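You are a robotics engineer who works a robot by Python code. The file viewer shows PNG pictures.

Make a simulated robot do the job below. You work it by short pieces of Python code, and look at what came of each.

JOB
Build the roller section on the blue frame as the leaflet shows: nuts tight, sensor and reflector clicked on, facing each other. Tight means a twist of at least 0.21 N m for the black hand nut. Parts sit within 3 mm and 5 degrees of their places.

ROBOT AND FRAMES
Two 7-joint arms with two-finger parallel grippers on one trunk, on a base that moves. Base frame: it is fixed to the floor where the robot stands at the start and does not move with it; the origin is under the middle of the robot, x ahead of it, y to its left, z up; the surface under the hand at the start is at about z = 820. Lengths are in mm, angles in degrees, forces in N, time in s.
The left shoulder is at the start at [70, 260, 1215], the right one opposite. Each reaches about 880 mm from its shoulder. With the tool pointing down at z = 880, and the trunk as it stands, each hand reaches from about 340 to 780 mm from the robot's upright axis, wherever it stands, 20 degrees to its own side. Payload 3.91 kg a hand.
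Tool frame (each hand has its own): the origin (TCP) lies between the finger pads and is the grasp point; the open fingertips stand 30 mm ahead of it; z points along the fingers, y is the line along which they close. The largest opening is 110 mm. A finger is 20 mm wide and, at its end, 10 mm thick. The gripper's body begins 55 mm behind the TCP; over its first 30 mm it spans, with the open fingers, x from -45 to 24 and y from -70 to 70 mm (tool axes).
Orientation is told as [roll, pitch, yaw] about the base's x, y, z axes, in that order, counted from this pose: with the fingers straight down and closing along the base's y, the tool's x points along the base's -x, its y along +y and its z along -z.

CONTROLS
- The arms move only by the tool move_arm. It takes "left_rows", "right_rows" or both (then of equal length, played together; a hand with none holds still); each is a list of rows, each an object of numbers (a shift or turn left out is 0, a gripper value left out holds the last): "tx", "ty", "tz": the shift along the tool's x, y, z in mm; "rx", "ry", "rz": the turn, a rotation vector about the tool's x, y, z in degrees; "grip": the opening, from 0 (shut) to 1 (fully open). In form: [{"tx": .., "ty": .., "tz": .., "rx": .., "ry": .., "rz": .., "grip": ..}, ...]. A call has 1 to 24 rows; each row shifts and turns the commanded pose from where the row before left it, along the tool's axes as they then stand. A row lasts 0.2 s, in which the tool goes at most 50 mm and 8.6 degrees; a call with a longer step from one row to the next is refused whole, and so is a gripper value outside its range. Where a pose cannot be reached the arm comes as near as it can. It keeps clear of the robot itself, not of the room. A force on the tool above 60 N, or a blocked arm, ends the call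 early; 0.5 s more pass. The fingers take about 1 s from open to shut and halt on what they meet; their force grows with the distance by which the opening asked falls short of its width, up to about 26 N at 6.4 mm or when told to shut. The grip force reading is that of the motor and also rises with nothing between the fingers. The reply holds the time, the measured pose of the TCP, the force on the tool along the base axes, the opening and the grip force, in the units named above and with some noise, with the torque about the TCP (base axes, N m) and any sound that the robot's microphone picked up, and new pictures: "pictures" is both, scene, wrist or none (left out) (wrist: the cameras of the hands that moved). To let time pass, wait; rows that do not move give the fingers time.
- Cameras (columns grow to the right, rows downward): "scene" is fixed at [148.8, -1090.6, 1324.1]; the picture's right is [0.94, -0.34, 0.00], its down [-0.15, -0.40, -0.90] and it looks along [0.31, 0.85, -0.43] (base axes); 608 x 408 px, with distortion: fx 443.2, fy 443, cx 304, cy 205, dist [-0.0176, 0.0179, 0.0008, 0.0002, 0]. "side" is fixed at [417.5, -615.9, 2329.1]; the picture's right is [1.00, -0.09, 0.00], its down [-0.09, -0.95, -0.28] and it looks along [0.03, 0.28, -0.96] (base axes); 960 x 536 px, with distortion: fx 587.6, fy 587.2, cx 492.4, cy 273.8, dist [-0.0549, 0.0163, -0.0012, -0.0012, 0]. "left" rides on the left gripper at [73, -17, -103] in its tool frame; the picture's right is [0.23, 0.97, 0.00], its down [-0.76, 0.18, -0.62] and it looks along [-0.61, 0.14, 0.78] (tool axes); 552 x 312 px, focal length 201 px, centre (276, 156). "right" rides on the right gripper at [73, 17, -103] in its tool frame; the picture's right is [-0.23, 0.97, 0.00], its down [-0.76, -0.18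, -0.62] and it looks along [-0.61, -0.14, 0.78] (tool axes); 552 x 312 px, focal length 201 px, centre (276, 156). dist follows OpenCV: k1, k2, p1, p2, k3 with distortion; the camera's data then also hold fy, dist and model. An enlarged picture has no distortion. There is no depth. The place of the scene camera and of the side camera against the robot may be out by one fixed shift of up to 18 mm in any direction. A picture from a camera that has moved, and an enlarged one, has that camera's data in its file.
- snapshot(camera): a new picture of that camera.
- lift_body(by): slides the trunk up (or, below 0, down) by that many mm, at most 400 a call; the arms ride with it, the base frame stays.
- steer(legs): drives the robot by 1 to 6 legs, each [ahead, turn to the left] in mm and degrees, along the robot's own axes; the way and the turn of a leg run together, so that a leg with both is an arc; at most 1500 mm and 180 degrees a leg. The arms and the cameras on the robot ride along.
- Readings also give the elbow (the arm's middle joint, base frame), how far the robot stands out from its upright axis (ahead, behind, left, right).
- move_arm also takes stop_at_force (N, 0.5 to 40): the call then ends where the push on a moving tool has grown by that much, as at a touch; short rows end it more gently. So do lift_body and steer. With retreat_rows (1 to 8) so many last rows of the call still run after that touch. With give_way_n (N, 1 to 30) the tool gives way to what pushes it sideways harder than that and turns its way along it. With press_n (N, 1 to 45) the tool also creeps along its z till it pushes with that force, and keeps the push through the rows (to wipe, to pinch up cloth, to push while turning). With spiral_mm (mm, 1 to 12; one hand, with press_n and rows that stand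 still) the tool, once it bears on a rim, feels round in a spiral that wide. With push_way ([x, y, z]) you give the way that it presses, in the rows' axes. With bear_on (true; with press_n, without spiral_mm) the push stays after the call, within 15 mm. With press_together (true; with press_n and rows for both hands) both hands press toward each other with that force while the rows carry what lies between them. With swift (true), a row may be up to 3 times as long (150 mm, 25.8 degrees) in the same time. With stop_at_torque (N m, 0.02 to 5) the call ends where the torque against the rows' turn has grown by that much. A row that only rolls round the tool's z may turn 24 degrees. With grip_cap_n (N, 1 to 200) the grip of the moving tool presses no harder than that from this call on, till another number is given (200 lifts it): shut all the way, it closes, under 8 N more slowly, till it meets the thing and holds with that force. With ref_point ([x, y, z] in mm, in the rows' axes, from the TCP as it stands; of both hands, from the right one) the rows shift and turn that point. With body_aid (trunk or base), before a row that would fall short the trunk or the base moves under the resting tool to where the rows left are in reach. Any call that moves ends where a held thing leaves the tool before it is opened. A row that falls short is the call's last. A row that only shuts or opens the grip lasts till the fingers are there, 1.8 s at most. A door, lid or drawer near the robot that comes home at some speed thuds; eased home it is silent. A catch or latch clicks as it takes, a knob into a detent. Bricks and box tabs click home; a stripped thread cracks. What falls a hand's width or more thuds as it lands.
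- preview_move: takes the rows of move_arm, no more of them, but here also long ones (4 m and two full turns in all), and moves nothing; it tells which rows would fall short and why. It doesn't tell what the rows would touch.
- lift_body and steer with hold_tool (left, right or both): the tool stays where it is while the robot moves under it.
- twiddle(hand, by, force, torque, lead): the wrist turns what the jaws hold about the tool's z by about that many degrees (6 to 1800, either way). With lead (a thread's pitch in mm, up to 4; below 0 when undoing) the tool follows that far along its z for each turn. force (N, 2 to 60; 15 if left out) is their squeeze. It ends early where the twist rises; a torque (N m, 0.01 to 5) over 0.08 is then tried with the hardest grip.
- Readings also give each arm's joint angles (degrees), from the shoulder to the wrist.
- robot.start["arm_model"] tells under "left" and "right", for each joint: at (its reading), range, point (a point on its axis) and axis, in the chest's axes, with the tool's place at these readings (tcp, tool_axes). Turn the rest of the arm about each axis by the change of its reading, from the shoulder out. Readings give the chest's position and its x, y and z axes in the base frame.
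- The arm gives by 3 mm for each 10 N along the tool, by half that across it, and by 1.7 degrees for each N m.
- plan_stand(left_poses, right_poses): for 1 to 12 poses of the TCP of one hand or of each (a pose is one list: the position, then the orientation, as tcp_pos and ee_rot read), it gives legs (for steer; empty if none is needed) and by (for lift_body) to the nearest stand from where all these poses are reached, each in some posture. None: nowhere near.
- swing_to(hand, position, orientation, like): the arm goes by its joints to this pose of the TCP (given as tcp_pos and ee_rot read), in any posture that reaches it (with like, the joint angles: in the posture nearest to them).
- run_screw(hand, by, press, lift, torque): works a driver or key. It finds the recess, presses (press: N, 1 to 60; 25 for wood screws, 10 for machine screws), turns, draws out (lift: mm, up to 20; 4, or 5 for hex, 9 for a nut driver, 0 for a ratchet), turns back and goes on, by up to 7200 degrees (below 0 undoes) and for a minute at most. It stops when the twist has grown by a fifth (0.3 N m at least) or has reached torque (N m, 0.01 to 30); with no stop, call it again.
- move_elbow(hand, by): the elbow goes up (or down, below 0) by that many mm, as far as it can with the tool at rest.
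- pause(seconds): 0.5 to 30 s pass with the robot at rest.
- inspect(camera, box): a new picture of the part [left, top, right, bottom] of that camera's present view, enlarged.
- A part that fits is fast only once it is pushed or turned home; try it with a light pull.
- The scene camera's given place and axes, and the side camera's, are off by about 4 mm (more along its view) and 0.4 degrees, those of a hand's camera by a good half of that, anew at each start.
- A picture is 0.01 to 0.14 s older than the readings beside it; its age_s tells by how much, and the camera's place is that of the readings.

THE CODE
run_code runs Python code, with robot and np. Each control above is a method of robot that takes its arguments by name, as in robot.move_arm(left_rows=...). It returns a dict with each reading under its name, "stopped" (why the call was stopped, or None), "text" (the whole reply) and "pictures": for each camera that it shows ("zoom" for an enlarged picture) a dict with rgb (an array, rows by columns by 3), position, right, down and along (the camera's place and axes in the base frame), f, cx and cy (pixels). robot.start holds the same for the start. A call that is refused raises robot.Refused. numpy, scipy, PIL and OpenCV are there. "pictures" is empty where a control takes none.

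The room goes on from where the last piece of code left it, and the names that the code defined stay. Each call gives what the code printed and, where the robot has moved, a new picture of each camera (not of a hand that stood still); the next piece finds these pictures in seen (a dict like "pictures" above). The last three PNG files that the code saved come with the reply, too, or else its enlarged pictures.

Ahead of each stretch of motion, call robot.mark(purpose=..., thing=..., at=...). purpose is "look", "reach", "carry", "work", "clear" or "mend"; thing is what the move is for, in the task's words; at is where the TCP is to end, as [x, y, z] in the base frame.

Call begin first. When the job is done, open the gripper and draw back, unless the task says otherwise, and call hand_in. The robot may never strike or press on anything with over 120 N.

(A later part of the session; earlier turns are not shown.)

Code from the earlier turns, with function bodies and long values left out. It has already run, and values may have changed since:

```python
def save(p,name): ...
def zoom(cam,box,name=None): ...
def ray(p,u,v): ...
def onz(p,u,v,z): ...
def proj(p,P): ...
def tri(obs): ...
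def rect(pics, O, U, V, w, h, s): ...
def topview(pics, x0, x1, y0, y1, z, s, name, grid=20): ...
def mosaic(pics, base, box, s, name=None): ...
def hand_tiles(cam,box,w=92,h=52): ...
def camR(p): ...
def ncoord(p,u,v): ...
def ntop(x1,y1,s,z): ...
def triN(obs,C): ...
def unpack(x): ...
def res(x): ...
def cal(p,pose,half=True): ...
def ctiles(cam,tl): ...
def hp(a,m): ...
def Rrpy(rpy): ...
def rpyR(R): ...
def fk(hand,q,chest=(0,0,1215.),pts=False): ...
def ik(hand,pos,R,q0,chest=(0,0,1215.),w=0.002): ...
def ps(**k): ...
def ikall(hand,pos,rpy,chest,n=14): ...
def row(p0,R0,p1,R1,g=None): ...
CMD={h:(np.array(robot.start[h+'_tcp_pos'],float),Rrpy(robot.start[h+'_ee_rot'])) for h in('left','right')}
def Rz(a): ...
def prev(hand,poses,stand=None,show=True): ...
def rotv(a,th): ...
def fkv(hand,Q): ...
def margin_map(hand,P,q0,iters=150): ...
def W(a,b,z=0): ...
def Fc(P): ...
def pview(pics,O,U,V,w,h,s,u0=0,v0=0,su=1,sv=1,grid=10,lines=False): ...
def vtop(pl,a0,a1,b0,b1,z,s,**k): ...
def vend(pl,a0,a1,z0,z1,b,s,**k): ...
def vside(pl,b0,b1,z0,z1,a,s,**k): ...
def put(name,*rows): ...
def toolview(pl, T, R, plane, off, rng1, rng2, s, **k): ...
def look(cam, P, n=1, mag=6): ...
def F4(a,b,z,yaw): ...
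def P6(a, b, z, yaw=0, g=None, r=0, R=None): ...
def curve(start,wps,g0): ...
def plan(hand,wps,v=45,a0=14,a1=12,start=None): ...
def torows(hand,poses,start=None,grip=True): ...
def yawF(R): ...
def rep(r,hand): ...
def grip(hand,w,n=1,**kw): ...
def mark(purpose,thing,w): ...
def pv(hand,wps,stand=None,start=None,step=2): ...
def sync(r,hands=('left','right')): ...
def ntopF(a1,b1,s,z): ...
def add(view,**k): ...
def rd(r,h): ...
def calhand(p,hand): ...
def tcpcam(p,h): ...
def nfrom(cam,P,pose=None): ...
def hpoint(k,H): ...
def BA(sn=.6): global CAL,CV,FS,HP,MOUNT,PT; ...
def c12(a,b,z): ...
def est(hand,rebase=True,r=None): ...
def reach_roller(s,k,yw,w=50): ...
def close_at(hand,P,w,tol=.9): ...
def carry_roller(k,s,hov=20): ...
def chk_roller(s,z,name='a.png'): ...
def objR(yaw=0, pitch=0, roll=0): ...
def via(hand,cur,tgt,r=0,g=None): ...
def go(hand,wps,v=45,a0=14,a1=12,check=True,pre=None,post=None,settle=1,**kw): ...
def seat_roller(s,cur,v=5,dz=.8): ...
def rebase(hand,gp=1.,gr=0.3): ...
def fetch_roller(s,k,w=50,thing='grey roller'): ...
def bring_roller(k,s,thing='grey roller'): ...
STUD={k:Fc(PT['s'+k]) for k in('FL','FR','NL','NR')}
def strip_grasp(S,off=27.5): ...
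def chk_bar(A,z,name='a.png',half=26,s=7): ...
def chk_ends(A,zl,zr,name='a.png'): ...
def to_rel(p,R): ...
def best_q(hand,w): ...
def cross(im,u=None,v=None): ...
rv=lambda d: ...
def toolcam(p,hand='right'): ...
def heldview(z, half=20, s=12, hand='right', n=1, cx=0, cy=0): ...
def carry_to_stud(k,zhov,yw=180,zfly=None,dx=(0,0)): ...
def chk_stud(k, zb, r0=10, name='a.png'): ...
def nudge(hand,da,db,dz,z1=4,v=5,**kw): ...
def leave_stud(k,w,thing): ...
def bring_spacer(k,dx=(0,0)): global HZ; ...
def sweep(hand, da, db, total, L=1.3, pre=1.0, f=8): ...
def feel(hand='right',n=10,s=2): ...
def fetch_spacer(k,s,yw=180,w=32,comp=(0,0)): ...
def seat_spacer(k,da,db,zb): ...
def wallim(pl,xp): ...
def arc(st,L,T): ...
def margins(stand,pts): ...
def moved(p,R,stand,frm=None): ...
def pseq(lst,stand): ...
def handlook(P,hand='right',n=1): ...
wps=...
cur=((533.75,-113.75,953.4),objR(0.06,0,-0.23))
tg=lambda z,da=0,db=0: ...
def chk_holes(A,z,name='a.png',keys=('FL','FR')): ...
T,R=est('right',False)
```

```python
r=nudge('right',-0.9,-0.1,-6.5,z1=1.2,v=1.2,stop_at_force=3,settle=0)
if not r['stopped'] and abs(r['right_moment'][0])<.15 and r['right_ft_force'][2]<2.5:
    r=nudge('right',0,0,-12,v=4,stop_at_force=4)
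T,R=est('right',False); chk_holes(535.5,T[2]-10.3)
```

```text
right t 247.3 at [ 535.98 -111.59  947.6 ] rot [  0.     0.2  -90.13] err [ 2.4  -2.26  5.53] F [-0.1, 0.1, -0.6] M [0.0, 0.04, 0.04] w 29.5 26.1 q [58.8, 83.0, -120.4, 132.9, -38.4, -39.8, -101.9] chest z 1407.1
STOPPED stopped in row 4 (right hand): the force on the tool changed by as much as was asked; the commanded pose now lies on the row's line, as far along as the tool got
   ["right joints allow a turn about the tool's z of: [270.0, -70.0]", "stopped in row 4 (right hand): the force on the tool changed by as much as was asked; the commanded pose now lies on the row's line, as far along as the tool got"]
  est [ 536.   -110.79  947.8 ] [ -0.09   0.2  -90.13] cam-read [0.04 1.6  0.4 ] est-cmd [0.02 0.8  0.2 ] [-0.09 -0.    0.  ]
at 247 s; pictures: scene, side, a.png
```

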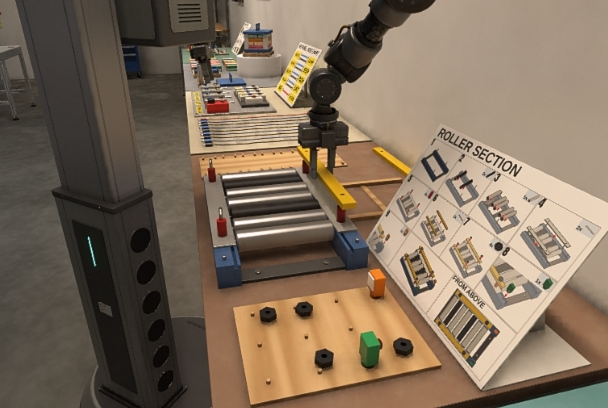

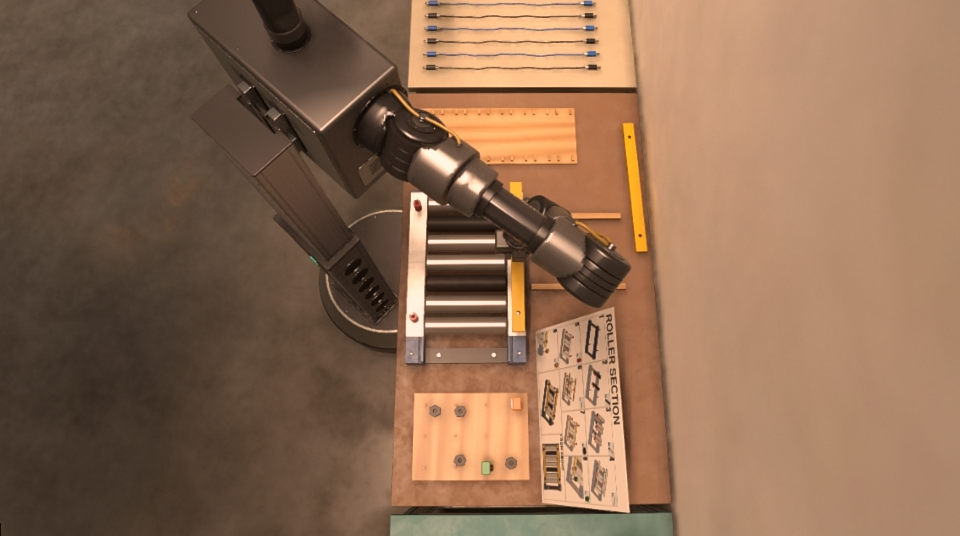

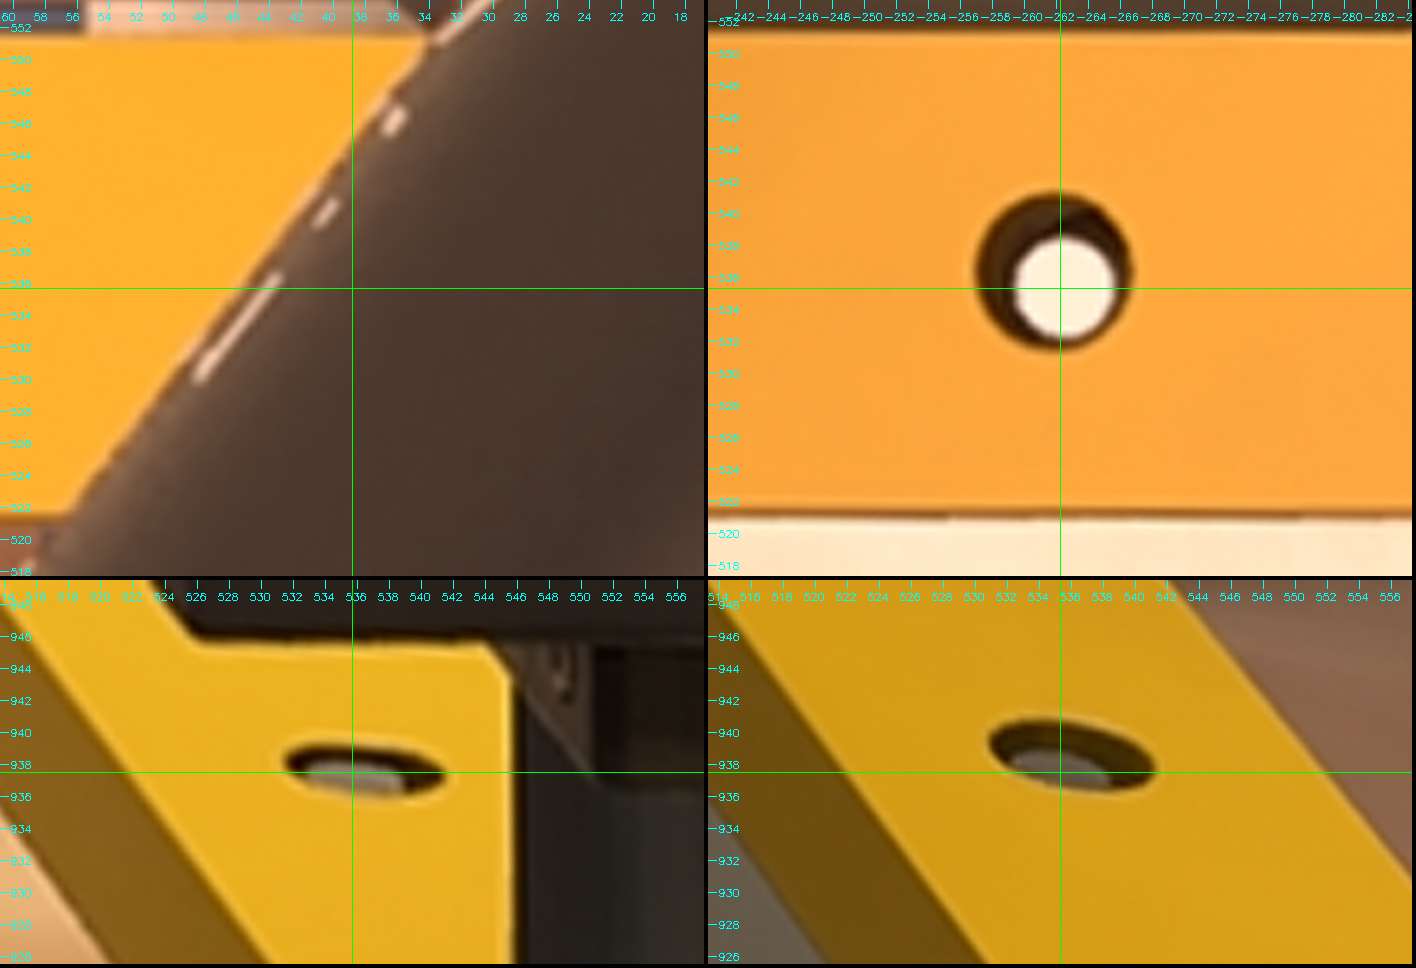

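```python
p,R=CMD['right']
r=go('right',[dict(p=p+W(-1.0,0,0),R=R,g=None,r=0)],v=2,a0=3,a1=4,settle=2)
T,R=est('right',False); chk_holes(535.5,T[2]-10.)
```

```text
right t 248.0 at [ 536.96 -110.1   949.1 ] rot [  0.     0.1  -90.13] err [1.97 1.49 1.5 ] F [-0.5, 0.1, -1.3] M [-0.06, 0.01, -0.01] w 29.5 25.9 q [58.8, 83.0, -120.4, 133.1, -38.5, -40.0, -101.7] chest z 1407.1
   ['left_mean force: [0.08, -0.22, -0.36]', 'right_mean force: [0.42, 0.28, -1.34]', "right joints allow a turn about the tool's z of: [270.0, -70.0]"]
  est [ 536.44 -109.79  948.68] [ -0.1    0.09 -90.17] cam-read [-1.03  0.62 -0.84] est-cmd [1.46 1.8  1.08] [-0.1  -0.11 -0.04]
at 248 s; pictures: scene, side, a.png
```

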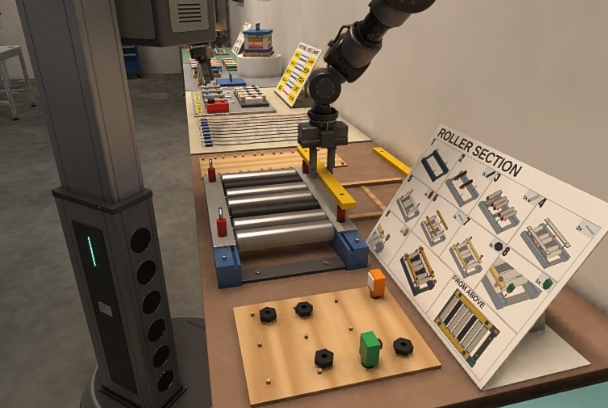

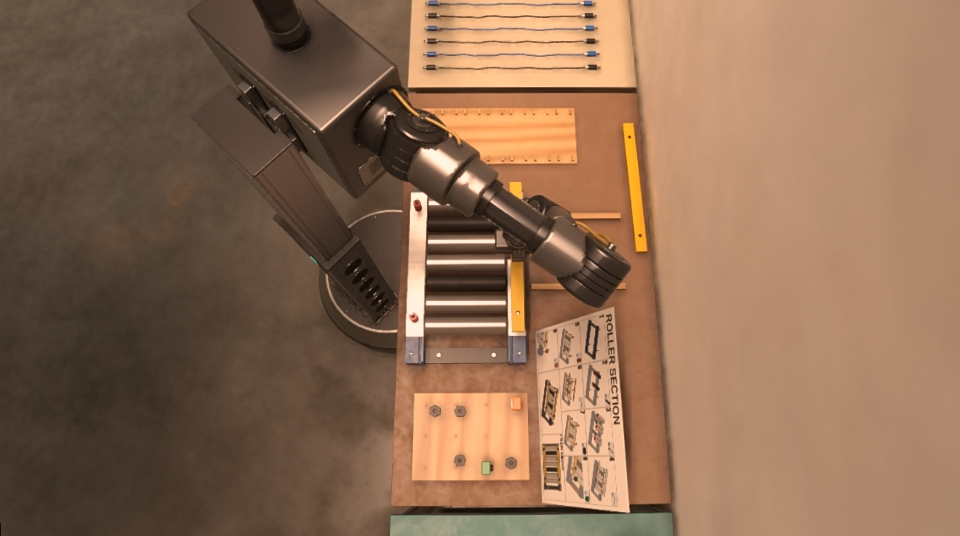

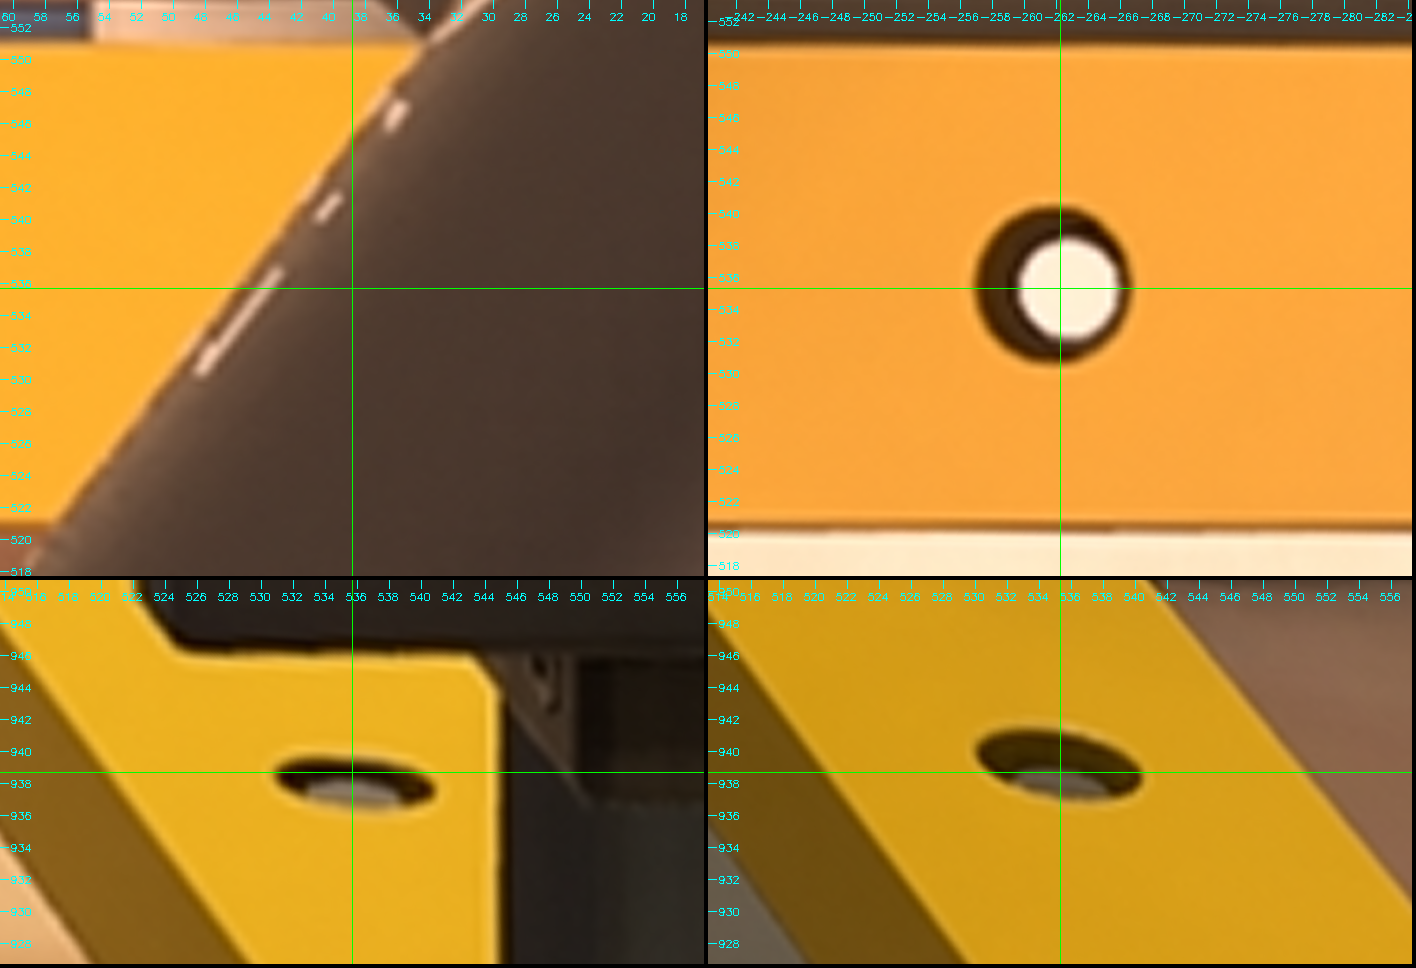

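```python
r=nudge('right',0,0,-4.5,v=1.5,stop_at_force=3.5,settle=0)
if not r['stopped'] and abs(r['right_moment'][0])<.2 and r['right_ft_force'][2]<2.5:
    r=nudge('right',0,0,-12.5,v=4,stop_at_force=4)
T,R=est('right',False); chk_holes(535.5,T[2]-10.)
```

```text
right t 249.0 at [ 537.14 -109.88  948.9 ] rot [  0.     0.1  -90.13] err [2.16 1.71 5.8 ] F [0.1, 0.6, -1.5] M [0.02, -0.02, -0.01] w 29.5 26.4 q [58.7, 82.9, -120.2, 133.1, -38.6, -40.0, -101.6] chest z 1407.1
STOPPED stopped in row 3 (right hand): the force on the tool changed by as much as was asked; the commanded pose now lies on the row's line, as far along as the tool got
   ["right joints allow a turn about the tool's z of: [270.0, -70.0]", "stopped in row 3 (right hand): the force on the tool changed by as much as was asked; the commanded pose now lies on the row's line, as far along as the tool got"]
  est [ 536.6  -109.51  948.53] [ -0.11   0.1  -90.17] cam-read [-1.08  0.74 -0.75] est-cmd [-0.54  0.37 -0.37] [-0.11 -0.   -0.04]
at 249 s; pictures: scene, side, a.png
```

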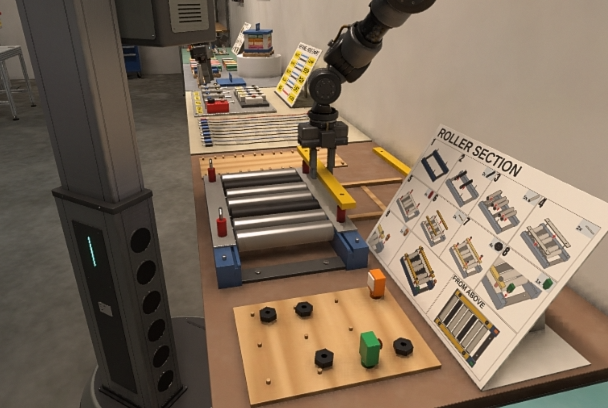

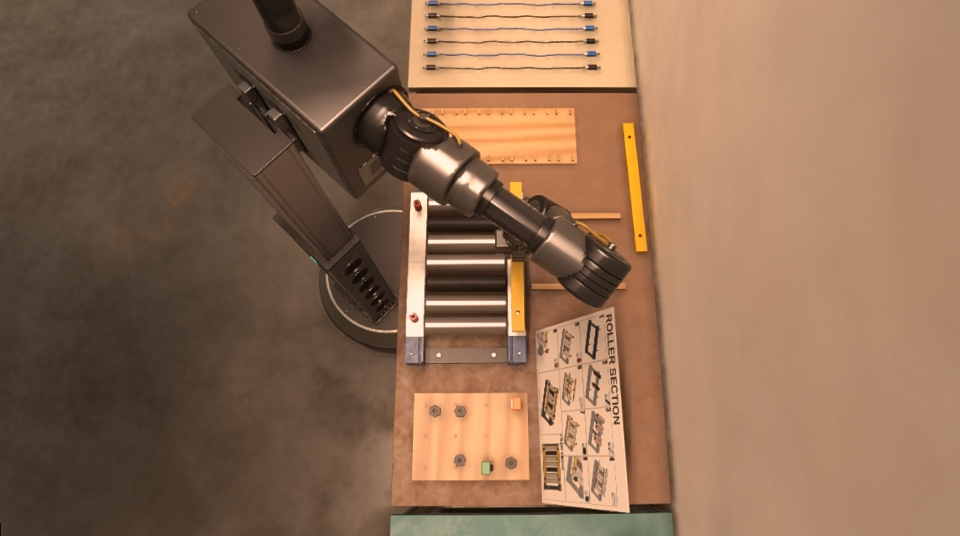

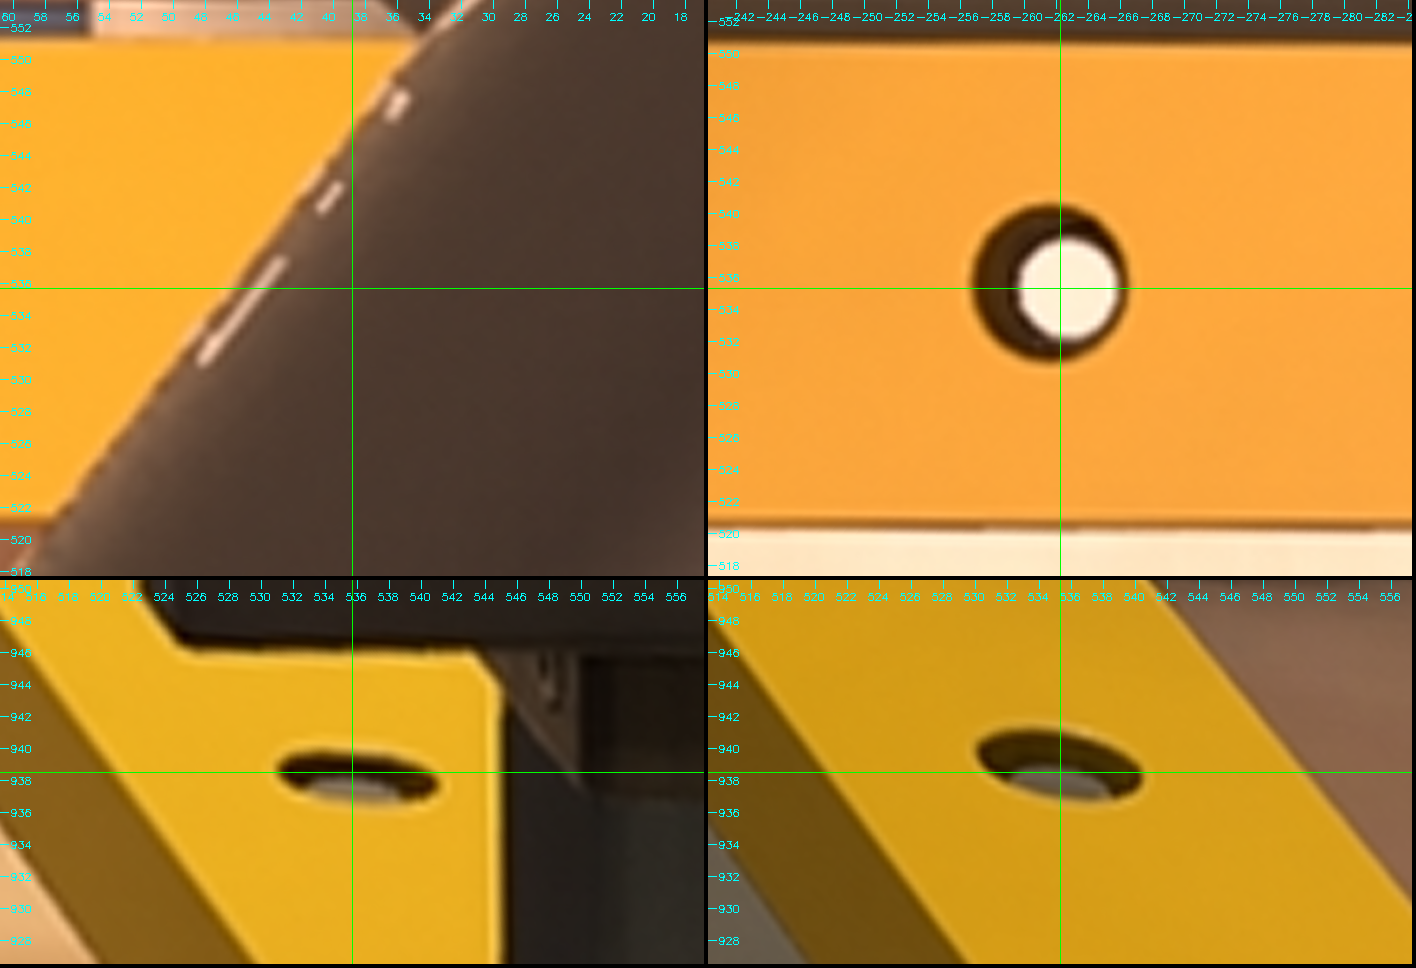

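```python
p,R=CMD['right']
r=go('right',[dict(p=p+W(-.25,-.8,0),R=R,g=None,r=0)],v=2,a0=3,a1=4,settle=2)
T,R=est('right',False); chk_holes(535.5,938.5)
```

```text
right t 249.7 at [ 534.27 -110.33  948.3 ] rot [ -0.1    0.1  -90.13] err [-2.62  0.35 -0.6 ] F [-0.2, 0.2, -0.5] M [0.06, -0.05, 0.01] w 29.5 26.0 q [58.6, 82.9, -120.3, 133.1, -38.4, -40.2, -101.6] chest z 1407.1
   ['left_mean force: [0.46, -0.1, -0.08]', 'right_mean force: [-0.05, -0.52, -0.72]', "right joints allow a turn about the tool's z of: [270.0, -70.0]"]
  est [ 534.16 -109.83  948.31] [ -0.16   0.15 -90.15] cam-read [-0.22  0.99  0.01] est-cmd [-2.73  0.85 -0.59] [-0.16  0.05 -0.02]
at 250 s; pictures: scene, side, a.png
```

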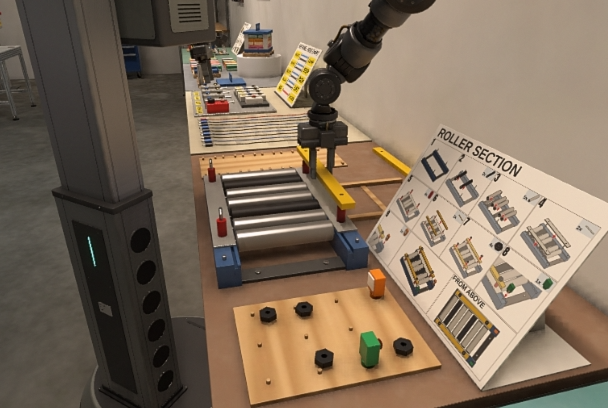

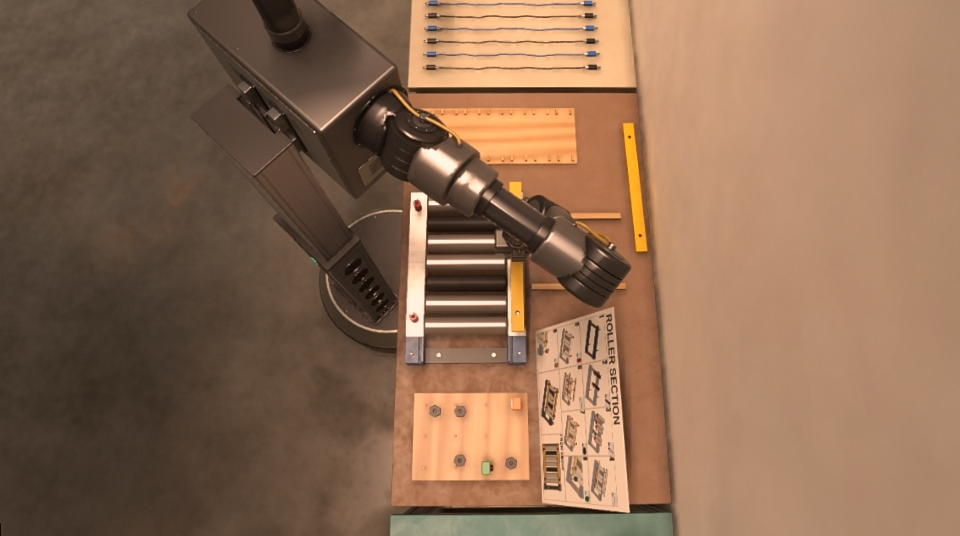

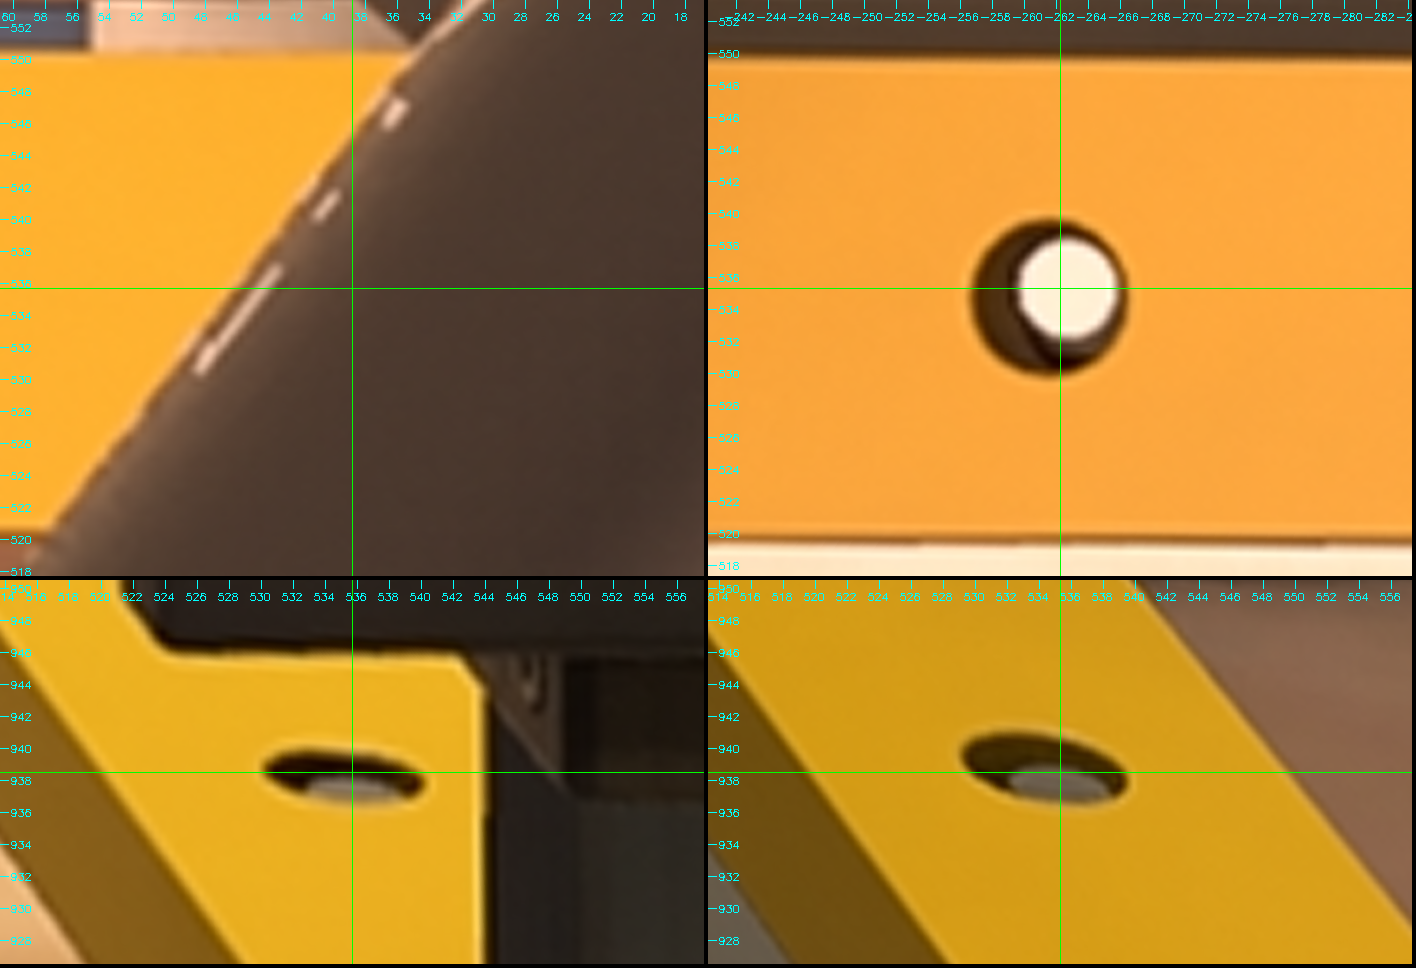

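```python
def sweep(da,db,n=10,press=2,hand='right'):
    p,R=CMD[hand]; t=R.T@W(da/n,db/n,0)
    r=robot.move_arm(**{hand+'_rows':[dict(tx=float(t[0]),ty=float(t[1]))]*n},press_n=press); rep(r,hand); CMD[hand]=rd(r,hand); return r
r=sweep(1.3,-1.7,10,2)
T,R=est('right',False); chk_holes(535.5,T[2]-10.)
```

```text
right t 251.9 at [ 535.42 -110.93  944.5 ] rot [  0.     0.2  -90.13] err [-1.47 -0.25 -4.4 ] F [0.7, 1.0, -0.4] M [0.04, -0.03, -0.02] w 29.5 25.6 q [57.8, 82.8, -120.4, 132.3, -37.0, -40.0, -102.9] chest z 1407.1
   ["right joints allow a turn about the tool's z of: [270.0, -70.0]"]
  est [ 535.45 -111.18  944.27] [ -0.06   0.17 -90.17] cam-read [ 0.04 -0.49 -0.45] est-cmd [ 0.02 -0.24 -0.23] [-0.06 -0.03 -0.04]
at 252 s; pictures: scene, right, side, a.png
```

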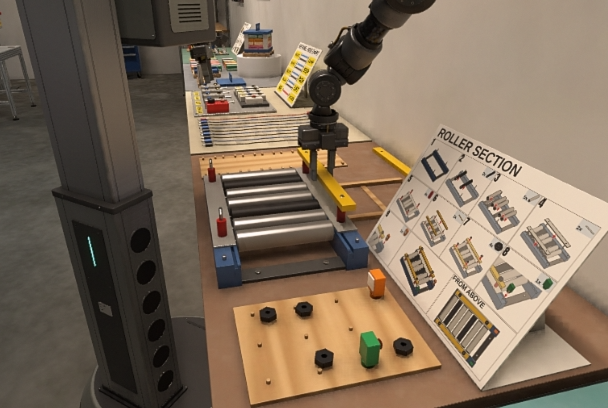

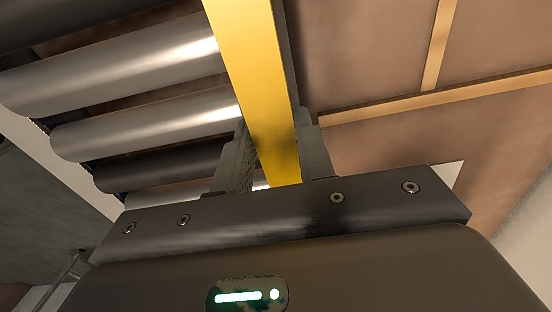

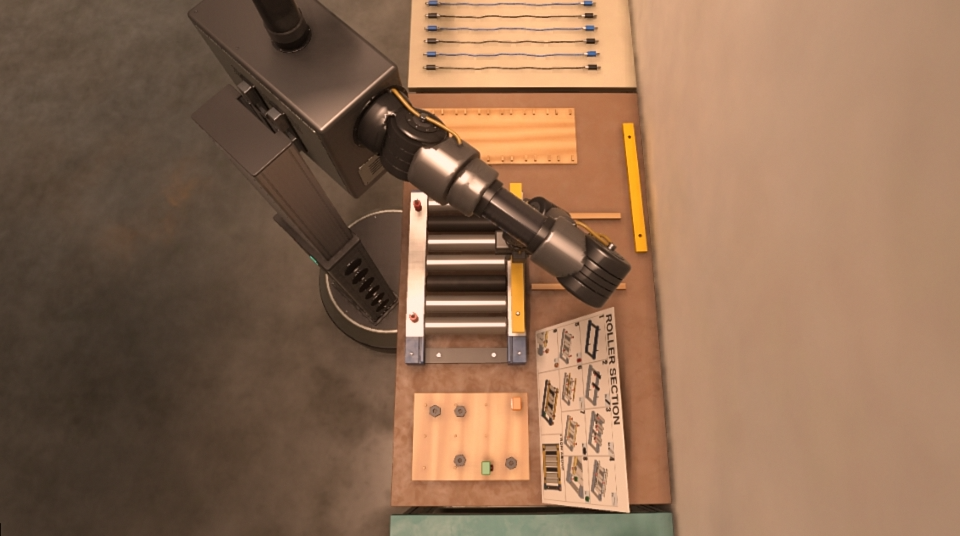

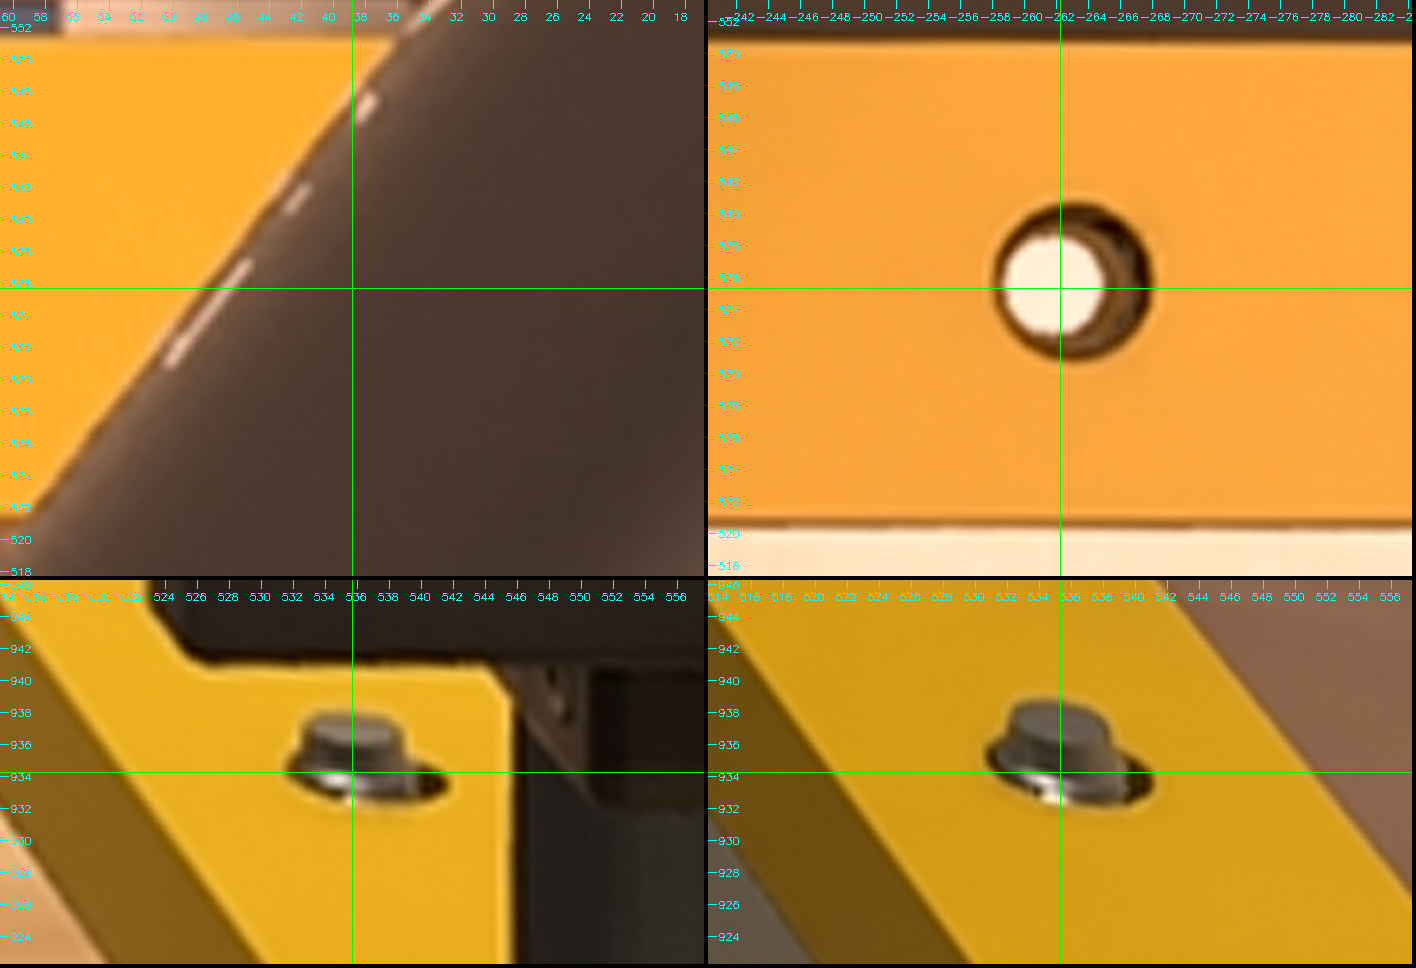

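```python
r=nudge('right',0,0.5,-13,v=4,stop_at_force=5)
T,R=est('right',False); chk_holes(535.5,923.5,'a.png'); chk_ends(535.5,917,917,'b.png')
```

```text
right t 253.6 at [ 535.4  -111.84  934.6 ] rot [  0.     0.2  -90.13] err [-0.02 -1.41  3.1 ] F [0.5, 0.1, -1.3] M [0.02, 0.03, -0.02] w 29.5 26.2 q [56.3, 81.7, -120.6, 130.7, -34.5, -40.1, -104.2] chest z 1407.1
STOPPED stopped in row 6 (right hand): the force on the tool changed by as much as was asked; the commanded pose now lies on the row's line, as far along as the tool got
   ["right joints allow a turn about the tool's z of: [270.0, -60.0]", "stopped in row 6 (right hand): the force on the tool changed by as much as was asked; the commanded pose now lies on the row's line, as far along as the tool got"]
  est [ 535.39 -111.74  934.32] [ -0.08   0.22 -90.18] cam-read [-0.03  0.2  -0.56] est-cmd [-0.01  0.1  -0.28] [-0.08  0.02 -0.05]
at 254 s; pictures: scene, right, side, a.png, b.png
```

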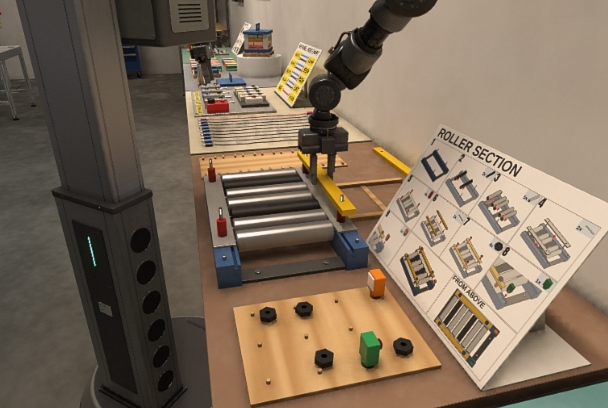

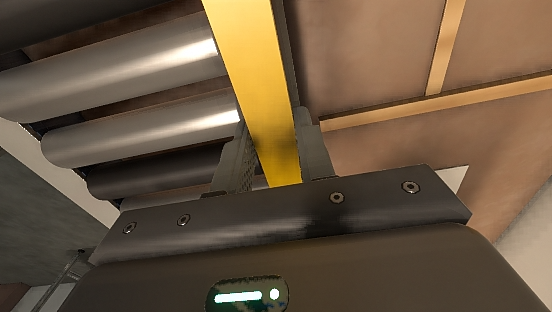

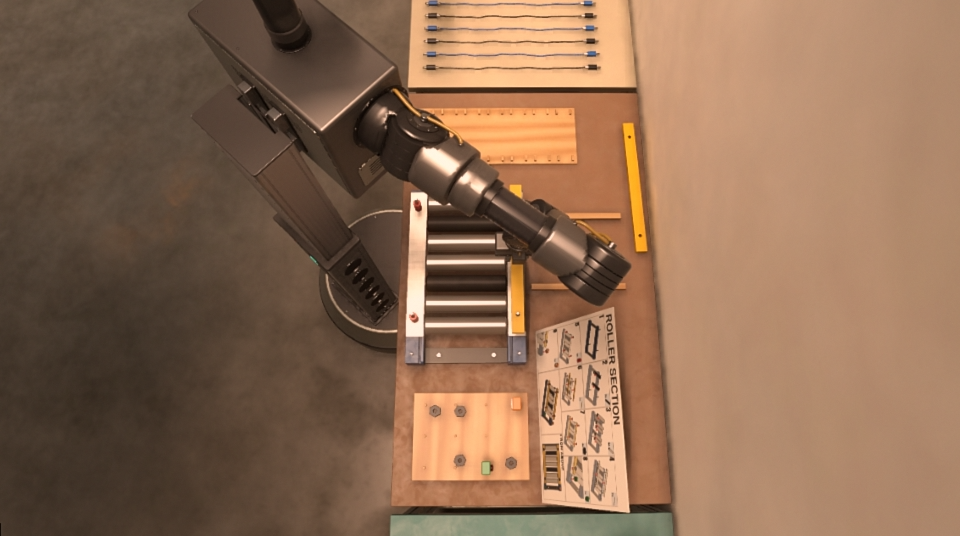

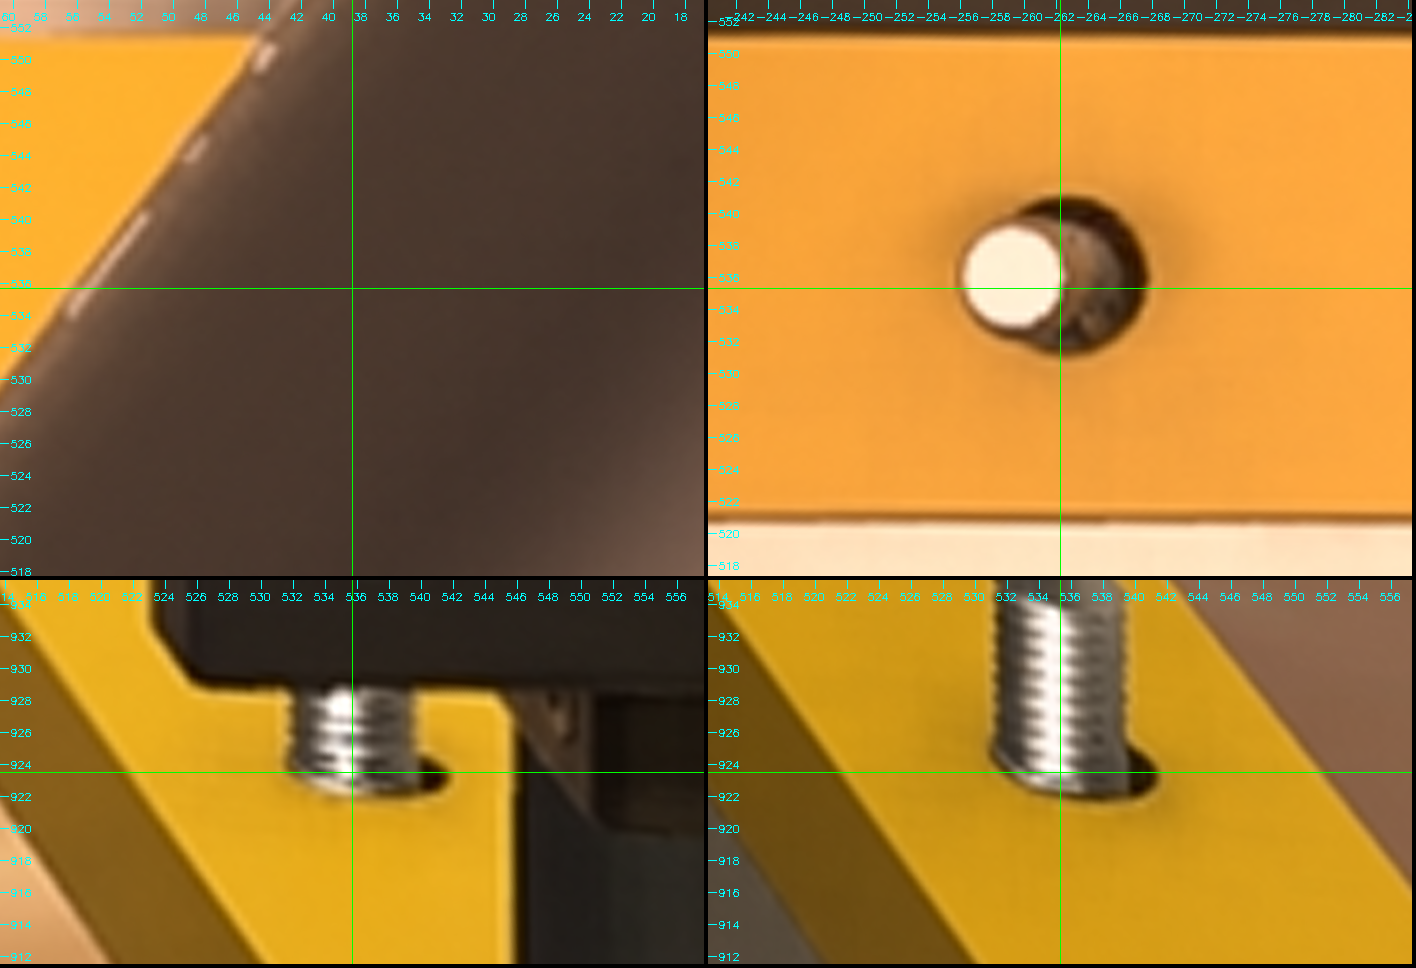

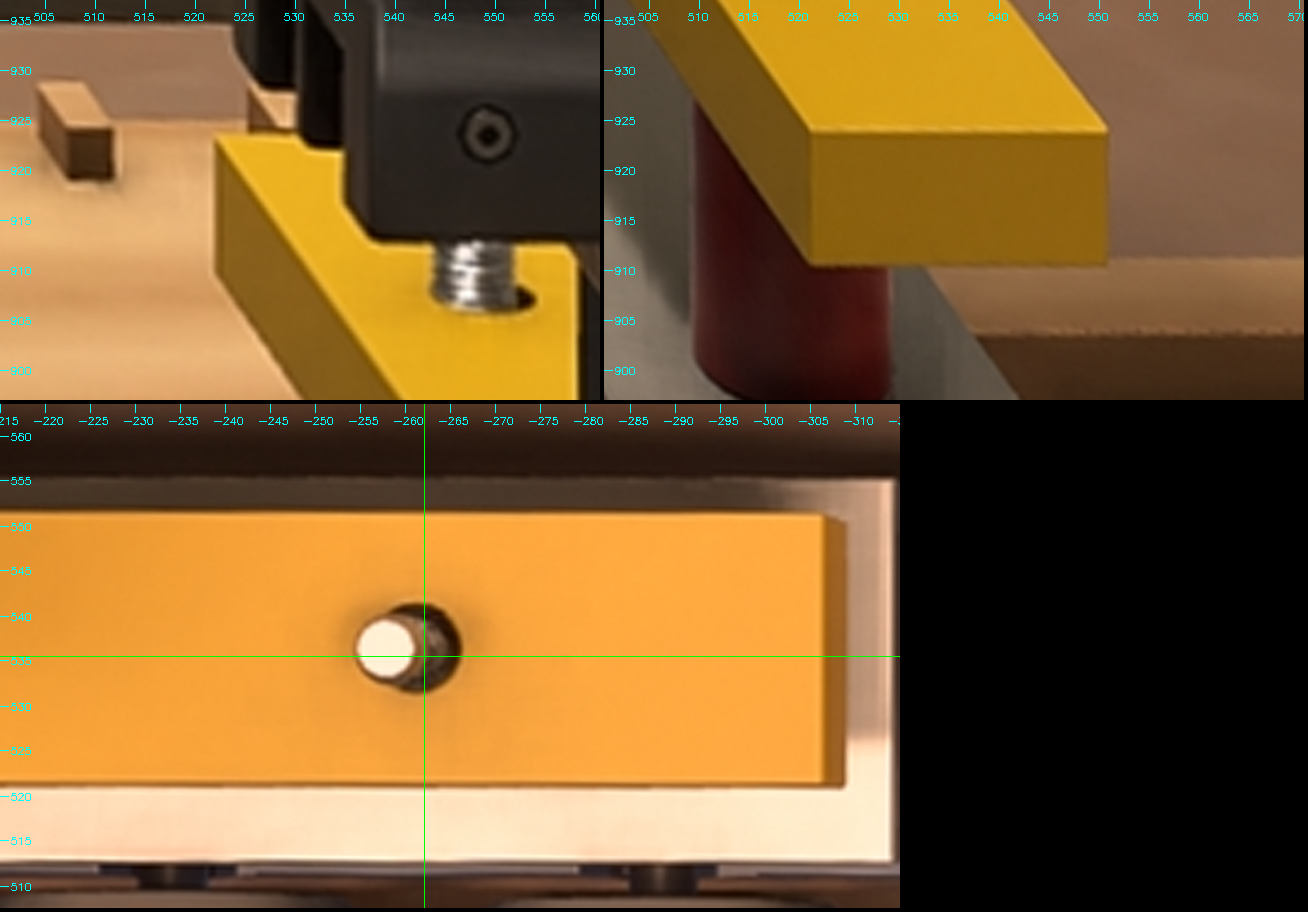

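```python
pl=look('side',[W(871,276.6,833.5),W(874,125.7,833.5),W(877,-25,833.5)],n=2)
put('a.png',[cross(vtop(pl,871.1-30,871.1+55,276.6-50,276.6+50,833.5,5,grid=5),250,275),cross(vtop(pl,874-30,874+55,125.7-50,125.7+50,833.5,5,grid=5),250,275),cross(vtop(pl,876.9-30,876.9+55,-25.1-50,-25.1+50,833.5,5,grid=5),250,275)])
ps_=look('scene',[W(535,-111,z) for z in(950,1050,1150,1250)],mag=3)
put('b.png',[cross(vend(ps_,435,680,890,1300,-111.7,2.2,grid=20),100.5*2.2,0)])
```

```text
at 254 s; pictures: a.png, b.png
```

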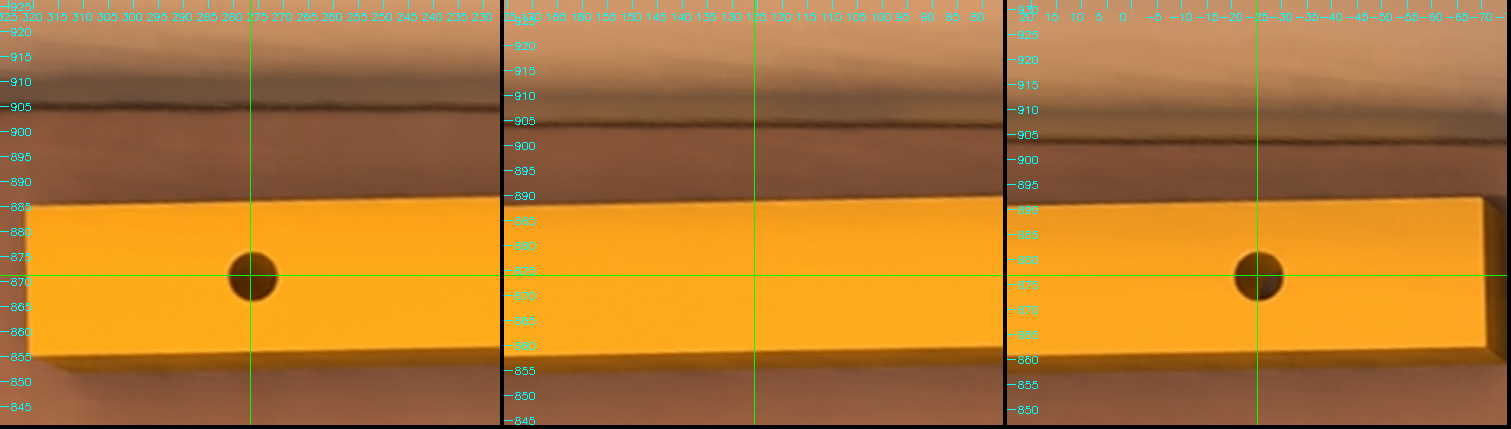

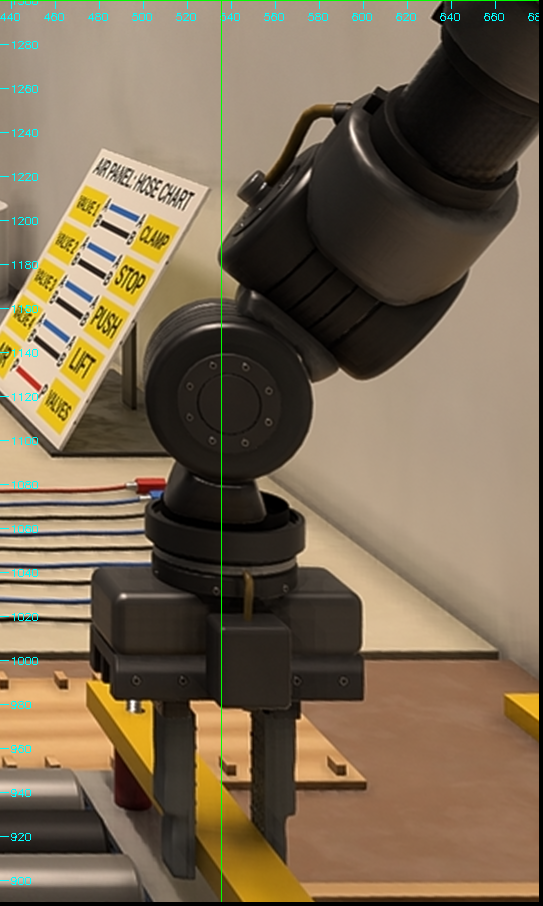

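```python
mark('clear','yellow rail',CMD['right'][0]); grip('right',46); rebase('right',1,.7)
R270=P6(0,0,0,270)['R']; RY2=objR(1.1,-3)@objR(0).T@R270
p=Fc(CMD['right'][0])
mark('reach','yellow rail',P6(854,125.4,853))
r=go('right',[P6(p[0],p[1],972,270,g=46,r=14),P6(730,70,972,270.8,g=80,r=90),P6(822,125.4,925,g=80,R=RY2)])
T,R=est('right',False)
ps_=look('scene',[W(830,125,z) for z in(950,1050,1150,1250)],mag=3)
im=vend(ps_,700,960,880,1300,125.4,2.2,grid=20); cross(im,(913-700)*2.2,0)
pl=look('side',[W(830,125,1100),W(830,125,1200)],mag=4)
im2=vtop(pl,700,960,0,260,1200,3,grid=20); cross(im2,0,(960-913)*3)
put('a.png',[im,im2])
```

```text
right t 254.2 at [ 535.4  -111.84  934.4 ] rot [  0.     0.2  -90.13] err [ 0.   0.  -0.2] F [0.3, 1.0, 0.0] M [-0.04, 0.04, 0.0] w 46.4 0.0 q [56.2, 81.6, -120.6, 130.6, -34.5, -40.0, -104.3] chest z 1407.2
   ['left_mean force: [0.27, -0.13, 0.59]', 'right_mean force: [0.19, -0.2, -0.52]', "right joints allow a turn about the tool's z of: [270.0, -60.0]"]
  est [ 535.38 -111.68  934.17] [ -0.09   0.22 -90.18] cam-read [-0.05  0.31 -0.46] est-cmd [-0.03  0.15 -0.43] [-0.09  0.02 -0.05]
right t 257.3 at [822.63 127.75 926.3 ] rot [  3.1    0.2  -88.93] err [0.63 2.35 1.3 ] F [-0.5, 0.0, 0.2] M [-0.01, 0.03, 0.03] w 79.4 0.0 q [73.1, 46.1, -108.5, 65.1, -55.9, -1.1, -112.7] chest z 1409.6
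   ["right joints allow a turn about the tool's z of: [310.0, -70.0]"]
  est [822.51 126.93 926.13] [  3.06   0.17 -88.89] cam-read [-0.24 -1.63 -0.34] est-cmd [0.51 1.53 1.13] [0.06 0.17 0.01]
at 257 s; pictures: scene, right, side, a.png
```

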